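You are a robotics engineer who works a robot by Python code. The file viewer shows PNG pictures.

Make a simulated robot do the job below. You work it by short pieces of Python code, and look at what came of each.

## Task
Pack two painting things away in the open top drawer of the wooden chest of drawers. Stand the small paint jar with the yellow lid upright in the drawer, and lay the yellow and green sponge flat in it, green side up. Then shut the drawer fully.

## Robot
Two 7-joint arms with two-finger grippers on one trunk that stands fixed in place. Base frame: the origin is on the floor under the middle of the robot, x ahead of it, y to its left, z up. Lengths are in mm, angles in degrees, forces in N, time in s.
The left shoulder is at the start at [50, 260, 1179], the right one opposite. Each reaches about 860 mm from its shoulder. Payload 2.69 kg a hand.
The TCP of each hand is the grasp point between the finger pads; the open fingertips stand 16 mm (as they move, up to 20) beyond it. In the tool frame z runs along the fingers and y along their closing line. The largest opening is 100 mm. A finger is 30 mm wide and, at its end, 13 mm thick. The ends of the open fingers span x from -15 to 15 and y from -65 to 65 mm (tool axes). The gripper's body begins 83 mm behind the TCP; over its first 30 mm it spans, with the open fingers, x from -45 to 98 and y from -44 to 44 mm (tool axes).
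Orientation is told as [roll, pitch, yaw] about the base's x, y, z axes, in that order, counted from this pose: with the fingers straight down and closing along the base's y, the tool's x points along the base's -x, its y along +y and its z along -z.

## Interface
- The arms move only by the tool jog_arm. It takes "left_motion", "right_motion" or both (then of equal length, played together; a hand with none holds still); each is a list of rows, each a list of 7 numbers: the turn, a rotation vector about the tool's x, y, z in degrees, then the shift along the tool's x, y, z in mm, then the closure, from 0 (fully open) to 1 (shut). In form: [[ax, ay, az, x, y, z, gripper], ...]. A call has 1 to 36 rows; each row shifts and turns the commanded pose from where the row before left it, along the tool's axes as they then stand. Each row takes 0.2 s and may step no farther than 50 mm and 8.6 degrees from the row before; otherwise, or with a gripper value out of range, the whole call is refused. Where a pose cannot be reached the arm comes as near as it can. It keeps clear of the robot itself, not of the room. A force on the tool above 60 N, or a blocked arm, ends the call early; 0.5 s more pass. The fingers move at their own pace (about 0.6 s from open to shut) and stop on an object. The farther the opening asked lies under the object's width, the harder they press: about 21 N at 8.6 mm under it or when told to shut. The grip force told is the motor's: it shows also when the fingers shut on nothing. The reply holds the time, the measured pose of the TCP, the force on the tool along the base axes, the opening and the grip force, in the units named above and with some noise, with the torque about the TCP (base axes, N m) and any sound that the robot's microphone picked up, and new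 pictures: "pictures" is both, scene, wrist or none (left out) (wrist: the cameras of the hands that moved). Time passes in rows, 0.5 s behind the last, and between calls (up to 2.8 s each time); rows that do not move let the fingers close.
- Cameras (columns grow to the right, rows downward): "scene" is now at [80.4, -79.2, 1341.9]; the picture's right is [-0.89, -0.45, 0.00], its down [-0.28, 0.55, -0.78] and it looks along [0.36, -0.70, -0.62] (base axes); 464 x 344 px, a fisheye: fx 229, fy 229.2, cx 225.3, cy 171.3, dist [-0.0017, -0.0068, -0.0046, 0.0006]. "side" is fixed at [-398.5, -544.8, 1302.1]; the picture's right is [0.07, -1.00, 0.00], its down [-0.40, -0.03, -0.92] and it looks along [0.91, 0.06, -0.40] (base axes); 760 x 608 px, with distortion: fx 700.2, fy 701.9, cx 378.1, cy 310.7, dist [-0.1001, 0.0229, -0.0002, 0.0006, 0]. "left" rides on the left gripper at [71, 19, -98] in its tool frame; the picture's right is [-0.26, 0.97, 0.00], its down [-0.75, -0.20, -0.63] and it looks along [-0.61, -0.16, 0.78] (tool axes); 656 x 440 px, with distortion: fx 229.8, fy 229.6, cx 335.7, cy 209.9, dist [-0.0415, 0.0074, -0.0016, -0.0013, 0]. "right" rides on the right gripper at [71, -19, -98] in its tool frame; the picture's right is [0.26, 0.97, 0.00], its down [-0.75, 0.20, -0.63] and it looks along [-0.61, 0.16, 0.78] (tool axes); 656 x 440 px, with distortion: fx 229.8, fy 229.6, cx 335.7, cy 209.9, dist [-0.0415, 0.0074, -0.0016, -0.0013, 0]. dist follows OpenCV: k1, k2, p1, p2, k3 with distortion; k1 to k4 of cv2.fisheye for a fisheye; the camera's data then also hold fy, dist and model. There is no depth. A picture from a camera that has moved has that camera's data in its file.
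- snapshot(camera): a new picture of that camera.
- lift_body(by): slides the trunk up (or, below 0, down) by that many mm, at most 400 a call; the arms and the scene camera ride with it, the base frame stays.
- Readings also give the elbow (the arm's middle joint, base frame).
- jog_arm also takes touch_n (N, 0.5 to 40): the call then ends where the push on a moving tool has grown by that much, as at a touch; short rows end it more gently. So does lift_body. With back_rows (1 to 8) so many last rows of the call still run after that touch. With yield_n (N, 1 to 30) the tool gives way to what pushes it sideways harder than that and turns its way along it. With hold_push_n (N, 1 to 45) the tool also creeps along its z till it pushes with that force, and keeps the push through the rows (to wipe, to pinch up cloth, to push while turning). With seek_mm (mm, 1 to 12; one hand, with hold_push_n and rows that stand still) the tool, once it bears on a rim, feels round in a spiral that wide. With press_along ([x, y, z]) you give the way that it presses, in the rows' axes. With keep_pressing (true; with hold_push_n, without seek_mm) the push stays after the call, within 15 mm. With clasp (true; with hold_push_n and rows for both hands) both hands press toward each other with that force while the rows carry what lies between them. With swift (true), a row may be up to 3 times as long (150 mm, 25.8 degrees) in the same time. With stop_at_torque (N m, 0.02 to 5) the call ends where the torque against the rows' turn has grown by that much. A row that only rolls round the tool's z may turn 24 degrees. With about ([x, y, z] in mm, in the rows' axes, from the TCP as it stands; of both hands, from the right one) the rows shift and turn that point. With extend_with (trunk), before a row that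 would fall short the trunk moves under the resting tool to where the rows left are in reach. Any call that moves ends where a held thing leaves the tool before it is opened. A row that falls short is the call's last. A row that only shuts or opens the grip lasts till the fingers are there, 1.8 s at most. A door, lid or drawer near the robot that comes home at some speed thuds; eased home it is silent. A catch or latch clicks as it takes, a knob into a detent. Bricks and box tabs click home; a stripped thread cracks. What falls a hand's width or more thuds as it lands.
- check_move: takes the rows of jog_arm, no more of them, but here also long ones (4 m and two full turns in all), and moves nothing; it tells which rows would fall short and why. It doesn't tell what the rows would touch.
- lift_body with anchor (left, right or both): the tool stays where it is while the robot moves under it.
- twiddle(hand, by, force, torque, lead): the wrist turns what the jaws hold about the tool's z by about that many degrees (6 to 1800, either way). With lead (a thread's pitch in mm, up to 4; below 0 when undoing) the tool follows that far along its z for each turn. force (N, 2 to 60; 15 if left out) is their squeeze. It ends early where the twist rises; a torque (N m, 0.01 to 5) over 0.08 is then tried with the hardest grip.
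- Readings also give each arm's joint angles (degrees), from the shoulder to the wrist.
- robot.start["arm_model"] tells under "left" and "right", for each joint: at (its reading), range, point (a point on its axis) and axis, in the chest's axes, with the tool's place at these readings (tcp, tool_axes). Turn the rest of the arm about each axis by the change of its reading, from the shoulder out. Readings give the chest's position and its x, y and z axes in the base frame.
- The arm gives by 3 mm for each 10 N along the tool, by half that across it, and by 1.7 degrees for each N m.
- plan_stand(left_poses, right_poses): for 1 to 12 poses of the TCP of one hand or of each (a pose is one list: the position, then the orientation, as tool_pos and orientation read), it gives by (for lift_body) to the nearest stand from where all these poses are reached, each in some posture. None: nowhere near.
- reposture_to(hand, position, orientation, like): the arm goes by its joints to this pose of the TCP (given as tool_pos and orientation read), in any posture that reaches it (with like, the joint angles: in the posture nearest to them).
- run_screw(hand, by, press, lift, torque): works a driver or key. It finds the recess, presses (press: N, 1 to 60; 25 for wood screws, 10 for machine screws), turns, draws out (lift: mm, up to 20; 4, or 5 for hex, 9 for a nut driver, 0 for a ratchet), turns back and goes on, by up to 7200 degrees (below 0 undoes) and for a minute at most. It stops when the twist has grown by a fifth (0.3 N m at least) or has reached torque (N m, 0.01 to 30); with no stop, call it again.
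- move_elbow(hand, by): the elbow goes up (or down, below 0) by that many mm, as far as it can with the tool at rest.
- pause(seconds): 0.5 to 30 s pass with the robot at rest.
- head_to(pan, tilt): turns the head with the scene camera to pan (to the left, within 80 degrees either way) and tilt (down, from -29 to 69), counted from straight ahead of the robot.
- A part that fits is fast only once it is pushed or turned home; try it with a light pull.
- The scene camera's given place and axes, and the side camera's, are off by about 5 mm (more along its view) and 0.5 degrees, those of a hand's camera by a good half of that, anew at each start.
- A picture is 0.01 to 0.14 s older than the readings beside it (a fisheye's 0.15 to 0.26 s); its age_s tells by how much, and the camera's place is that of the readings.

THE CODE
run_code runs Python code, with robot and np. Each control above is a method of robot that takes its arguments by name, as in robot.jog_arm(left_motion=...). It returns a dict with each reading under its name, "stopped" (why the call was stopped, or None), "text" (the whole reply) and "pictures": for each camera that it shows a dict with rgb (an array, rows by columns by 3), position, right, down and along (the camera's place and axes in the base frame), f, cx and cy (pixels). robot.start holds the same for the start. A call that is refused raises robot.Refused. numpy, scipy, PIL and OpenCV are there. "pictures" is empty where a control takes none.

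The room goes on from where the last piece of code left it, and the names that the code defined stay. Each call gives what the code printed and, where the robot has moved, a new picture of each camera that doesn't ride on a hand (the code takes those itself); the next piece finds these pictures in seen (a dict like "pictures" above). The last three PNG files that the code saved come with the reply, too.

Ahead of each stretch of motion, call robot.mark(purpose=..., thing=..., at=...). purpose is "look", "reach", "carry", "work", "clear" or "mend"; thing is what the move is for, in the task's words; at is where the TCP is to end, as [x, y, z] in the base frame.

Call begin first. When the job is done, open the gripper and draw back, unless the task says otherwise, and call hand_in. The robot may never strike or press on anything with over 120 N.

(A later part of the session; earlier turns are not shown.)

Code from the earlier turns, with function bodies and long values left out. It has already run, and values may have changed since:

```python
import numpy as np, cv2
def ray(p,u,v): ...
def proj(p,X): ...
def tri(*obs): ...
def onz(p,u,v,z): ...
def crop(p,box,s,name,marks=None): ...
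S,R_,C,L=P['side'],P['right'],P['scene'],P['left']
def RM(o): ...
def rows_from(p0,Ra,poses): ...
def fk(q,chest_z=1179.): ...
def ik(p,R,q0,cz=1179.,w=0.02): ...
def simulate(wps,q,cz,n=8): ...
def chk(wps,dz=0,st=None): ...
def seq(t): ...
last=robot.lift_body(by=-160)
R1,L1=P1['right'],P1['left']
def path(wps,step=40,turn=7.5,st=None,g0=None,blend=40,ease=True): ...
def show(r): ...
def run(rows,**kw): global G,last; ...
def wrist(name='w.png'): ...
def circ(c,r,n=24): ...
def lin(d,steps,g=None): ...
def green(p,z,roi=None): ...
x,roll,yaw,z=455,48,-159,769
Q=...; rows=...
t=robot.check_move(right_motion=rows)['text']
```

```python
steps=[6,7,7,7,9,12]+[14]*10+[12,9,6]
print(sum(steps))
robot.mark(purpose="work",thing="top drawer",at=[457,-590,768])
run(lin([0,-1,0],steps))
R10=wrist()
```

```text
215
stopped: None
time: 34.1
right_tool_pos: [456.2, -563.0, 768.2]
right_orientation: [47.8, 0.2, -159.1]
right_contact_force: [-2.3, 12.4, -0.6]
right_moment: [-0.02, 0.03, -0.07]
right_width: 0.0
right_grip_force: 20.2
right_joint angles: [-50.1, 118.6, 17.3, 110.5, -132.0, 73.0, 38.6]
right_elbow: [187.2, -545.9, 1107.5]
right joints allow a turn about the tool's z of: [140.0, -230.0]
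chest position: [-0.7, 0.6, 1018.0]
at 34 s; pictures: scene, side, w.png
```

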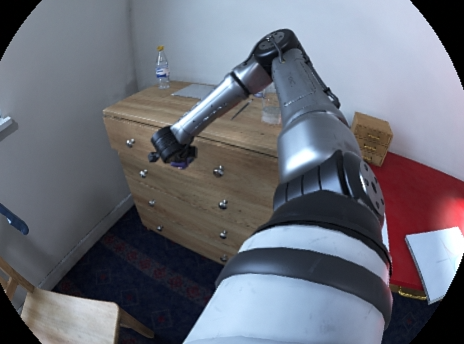

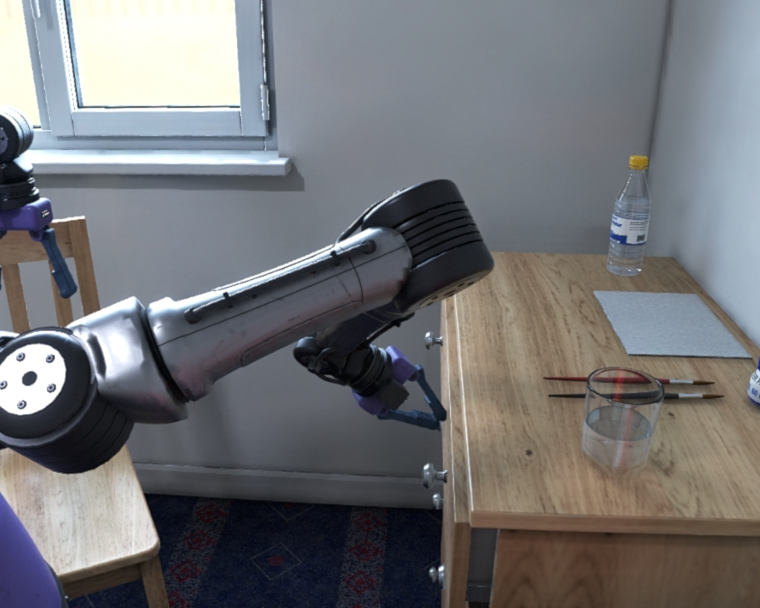

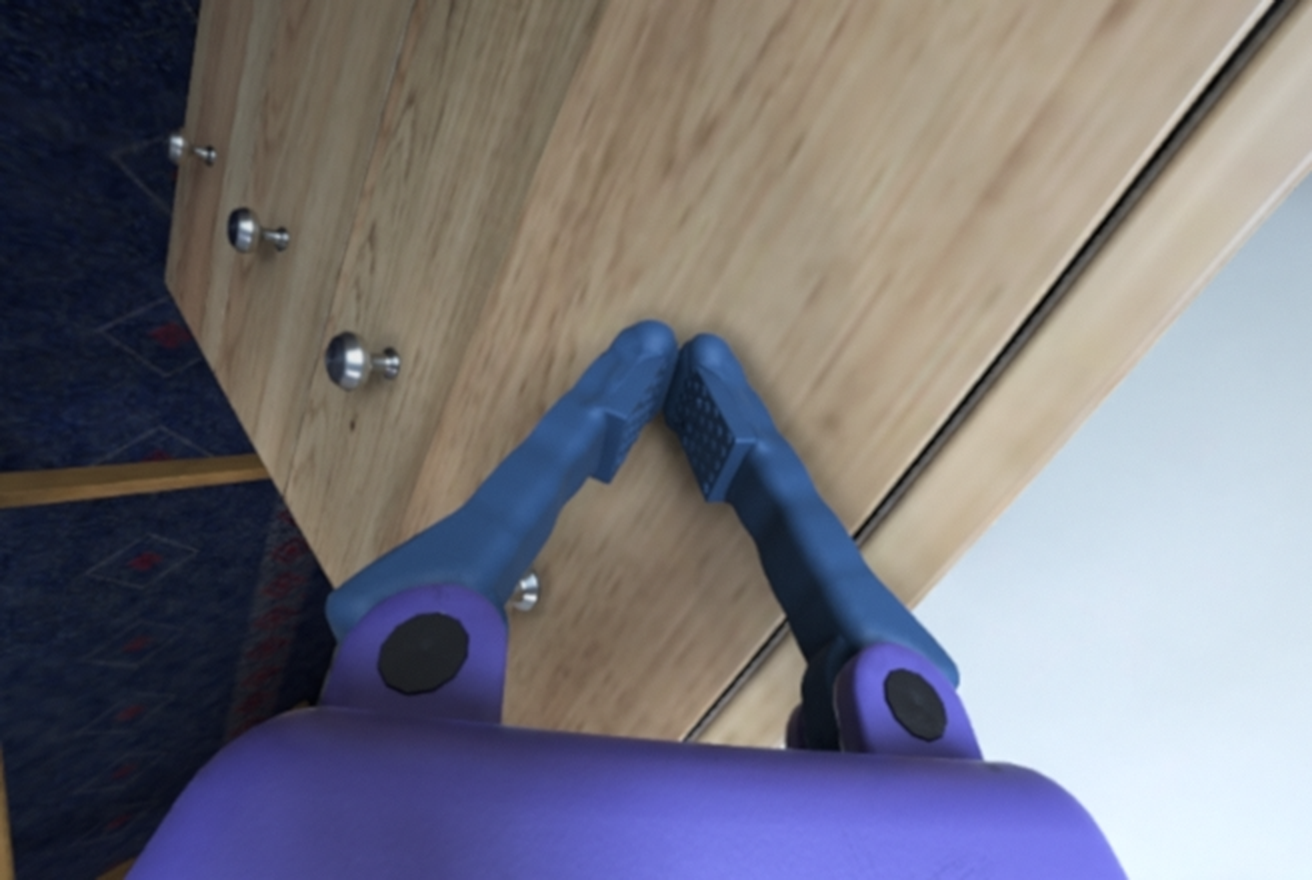

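```python
robot.mark(purpose="work",thing="top drawer",at=[457,-590,768])
run(lin([0,-1,0],[4.5]*4+[2.5]*9),touch_n=12)
R11=wrist()
S2=robot.snapshot(camera='side')['pictures']['side']
crop(S2,(400,440,560,608),6,'a.png')
```

```text
stopped: stopped in row 11 (right hand): the force on the tool changed by as much as was asked; the commanded pose now lies on the row's line, as far along as the tool got
time: 36.9
right_tool_pos: [455.4, -590.3, 767.6]
right_orientation: [47.5, 0.0, -159.2]
right_contact_force: [0.0, 2.8, -0.6]
right_moment: [-0.02, 0.05, -0.02]
right_width: 0.0
right_grip_force: 20.1
right_joint angles: [-47.6, 115.7, 14.9, 108.0, -132.8, 70.4, 34.6]
right_elbow: [171.9, -551.9, 1103.0]
right joints allow a turn about the tool's z of: [140.0, -230.0]
chest position: [-0.0, -0.6, 1018.2]
heard: click
stopped in row 11 (right hand): the force on the tool changed by as much as was asked; the commanded pose now lies on the row's line, as far along as the tool got
at 37 s; pictures: scene, side, w.png, a.png
```

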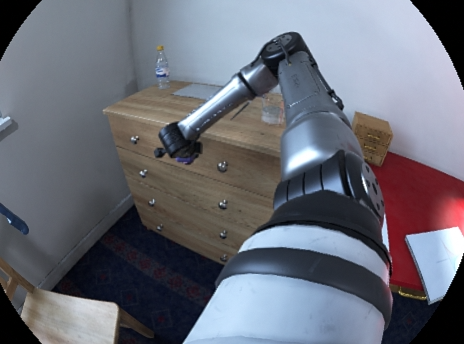

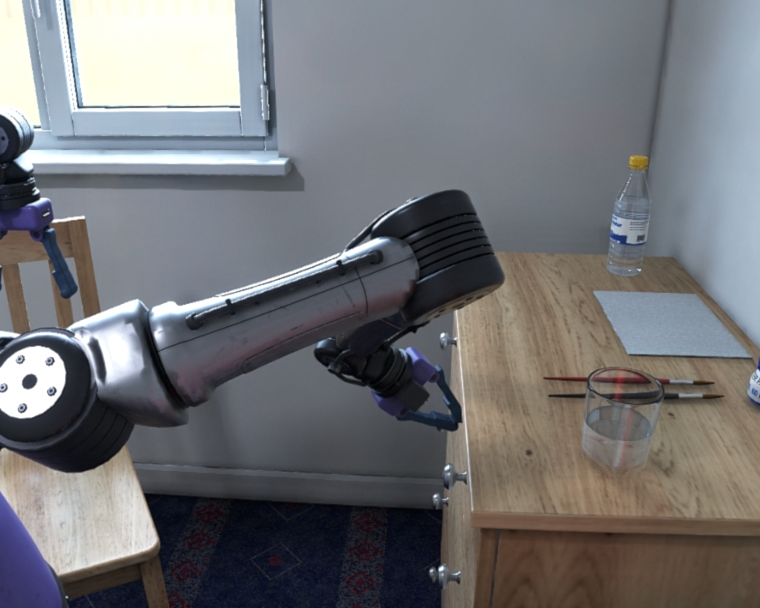

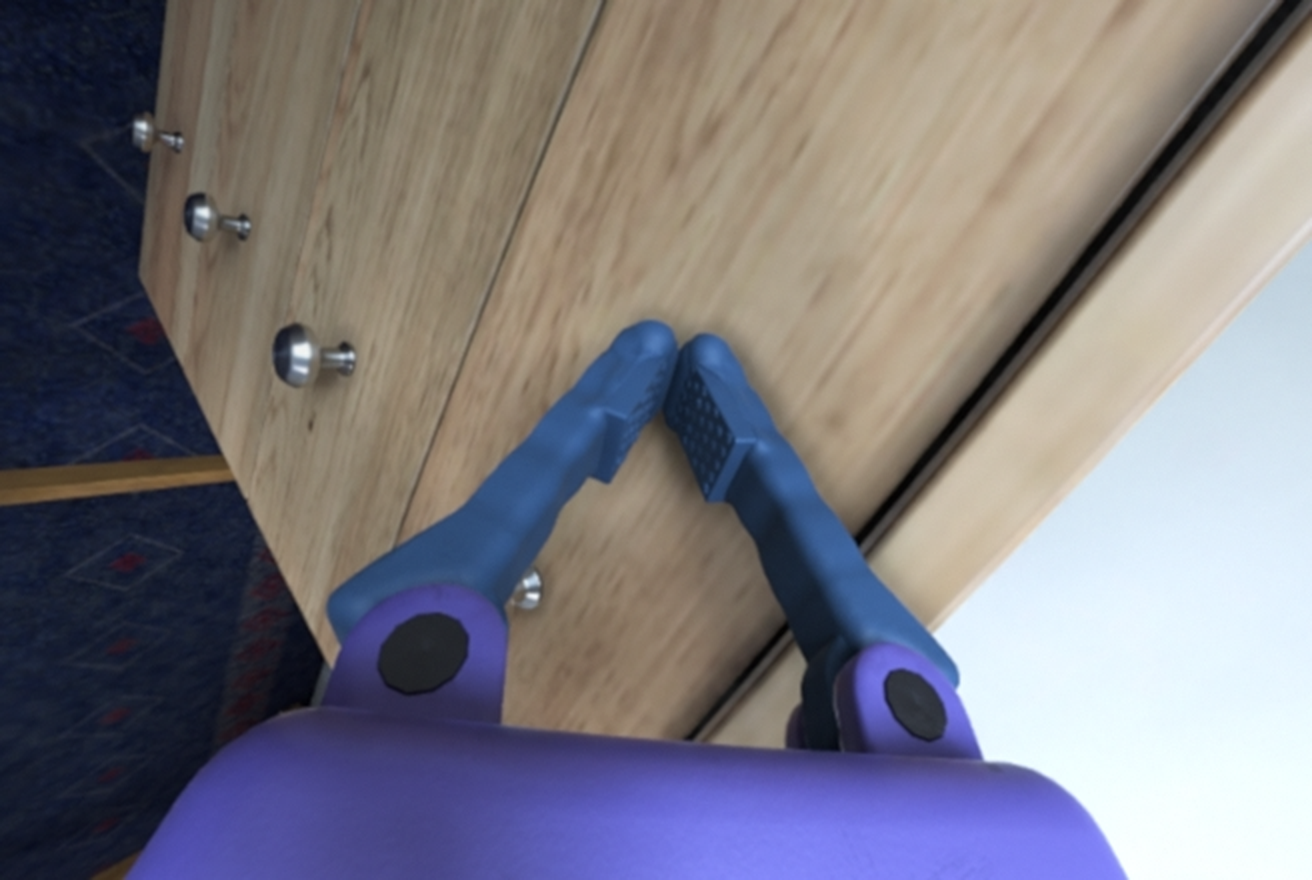

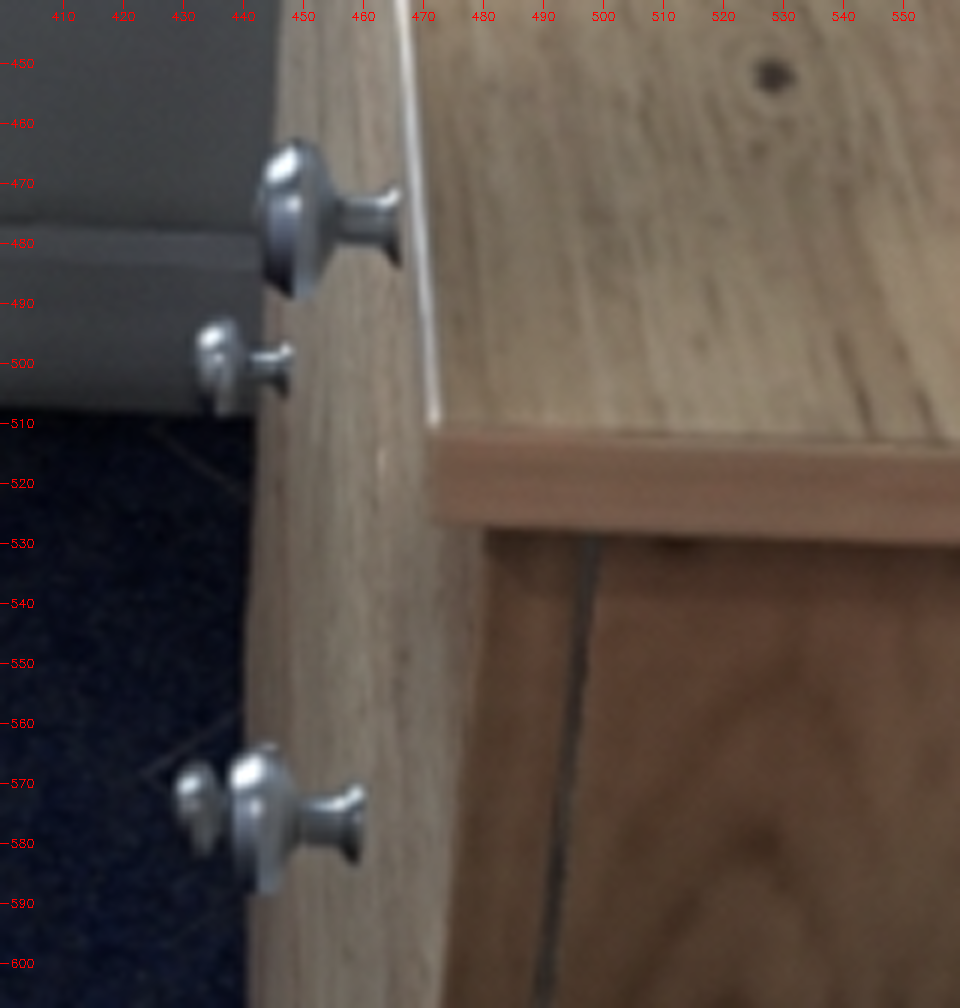

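```python
def onx(p,u,v,x):
    o,d=ray(p,u,v);return (o+d*(x-o[0])/d[0]).round(1)
print('knob bases',onx(S2,466.2,477.5,353),onx(S2,459.9,577,353))
print('knob tips',onx(S2,442,476,353),onx(S2,437.5,576,353))
print(tri((S2,466.2,477.5),(R11,267,294.5)),tri((S2,459.9,577),(R11,174,179)))
```

```text
knob bases [ 353.  -610.5  740.1] [ 353.  -611.4  566.2]
knob tips [ 353.  -578.9  741.1] [ 353.  -579.7  566.3]
(array([ 347.7, -610.7,  744.7]), [0.8, 0.8]) (array([ 351. , -609.9,  567.3]), [1.5, 1.5])
at 37 s; pictures: none, as the robot has not moved
```

```python
rows,Q=path([[445,-545,795,47,0,-159,1],[410,-430,900,30,0,-159,0]],step=38,blend=20,g0=1)
t=robot.check_move(right_motion=rows)['text'];print(t)
if t.startswith('every'):
    robot.mark(purpose="clear",thing="top drawer",at=[410,-430,900])
    run(rows)
    R12=wrist()
    S3=robot.snapshot(camera='side')['pictures']['side']
    crop(S3,(400,440,560,608),5,'a.png')
```

```text
every row is in reach
stopped: None
time: 39.0
right_tool_pos: [411.1, -427.5, 900.1]
right_orientation: [30.4, -0.2, -159.3]
right_contact_force: [-0.1, -0.1, -0.5]
right_moment: [0.01, 0.0, 0.01]
right_width: 100.0
right_grip_force: 0.1
right_joint angles: [-28.5, 120.1, 29.2, 124.5, -96.5, 87.9, 30.1]
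right_elbow: [146.9, -542.1, 1159.0]
right joints allow a turn about the tool's z of: [140.0, -200.0]
chest position: [-0.0, -0.8, 1018.0]
at 39 s; pictures: scene, side, w.png, a.png
```

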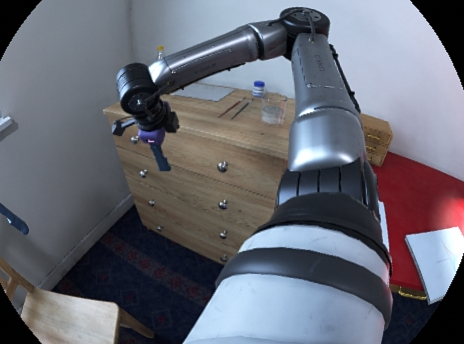

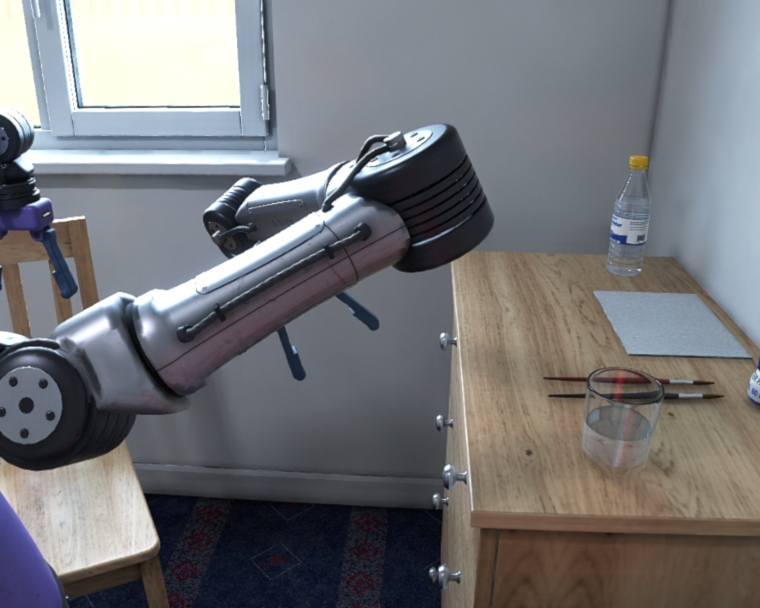

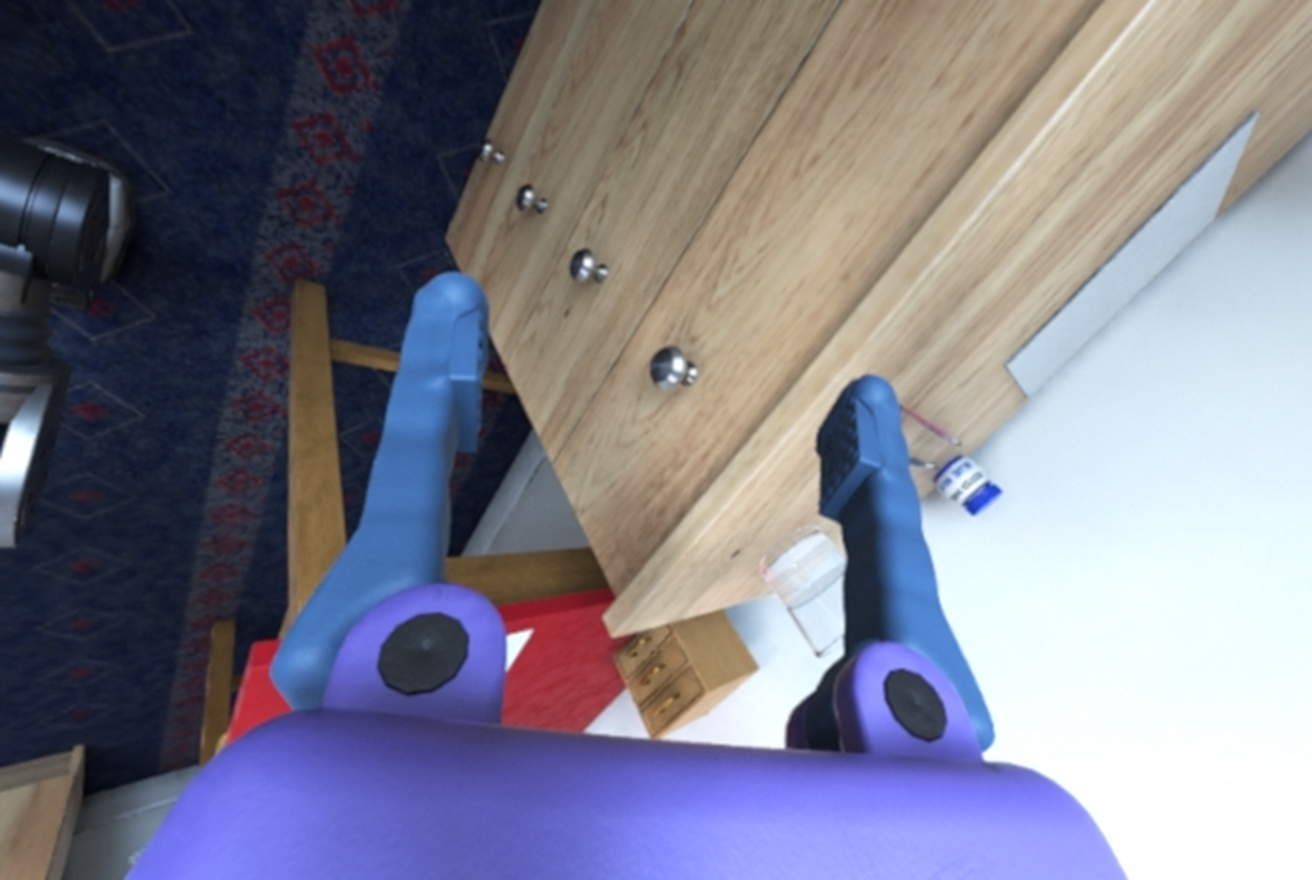

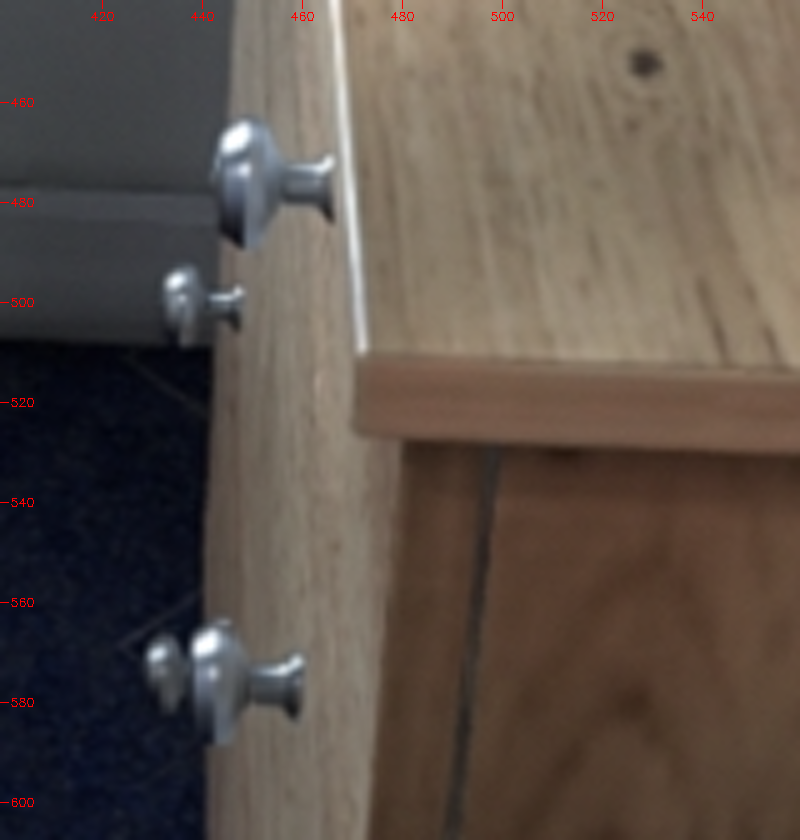

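Request:
hand_in()

```text
Handed in.
```

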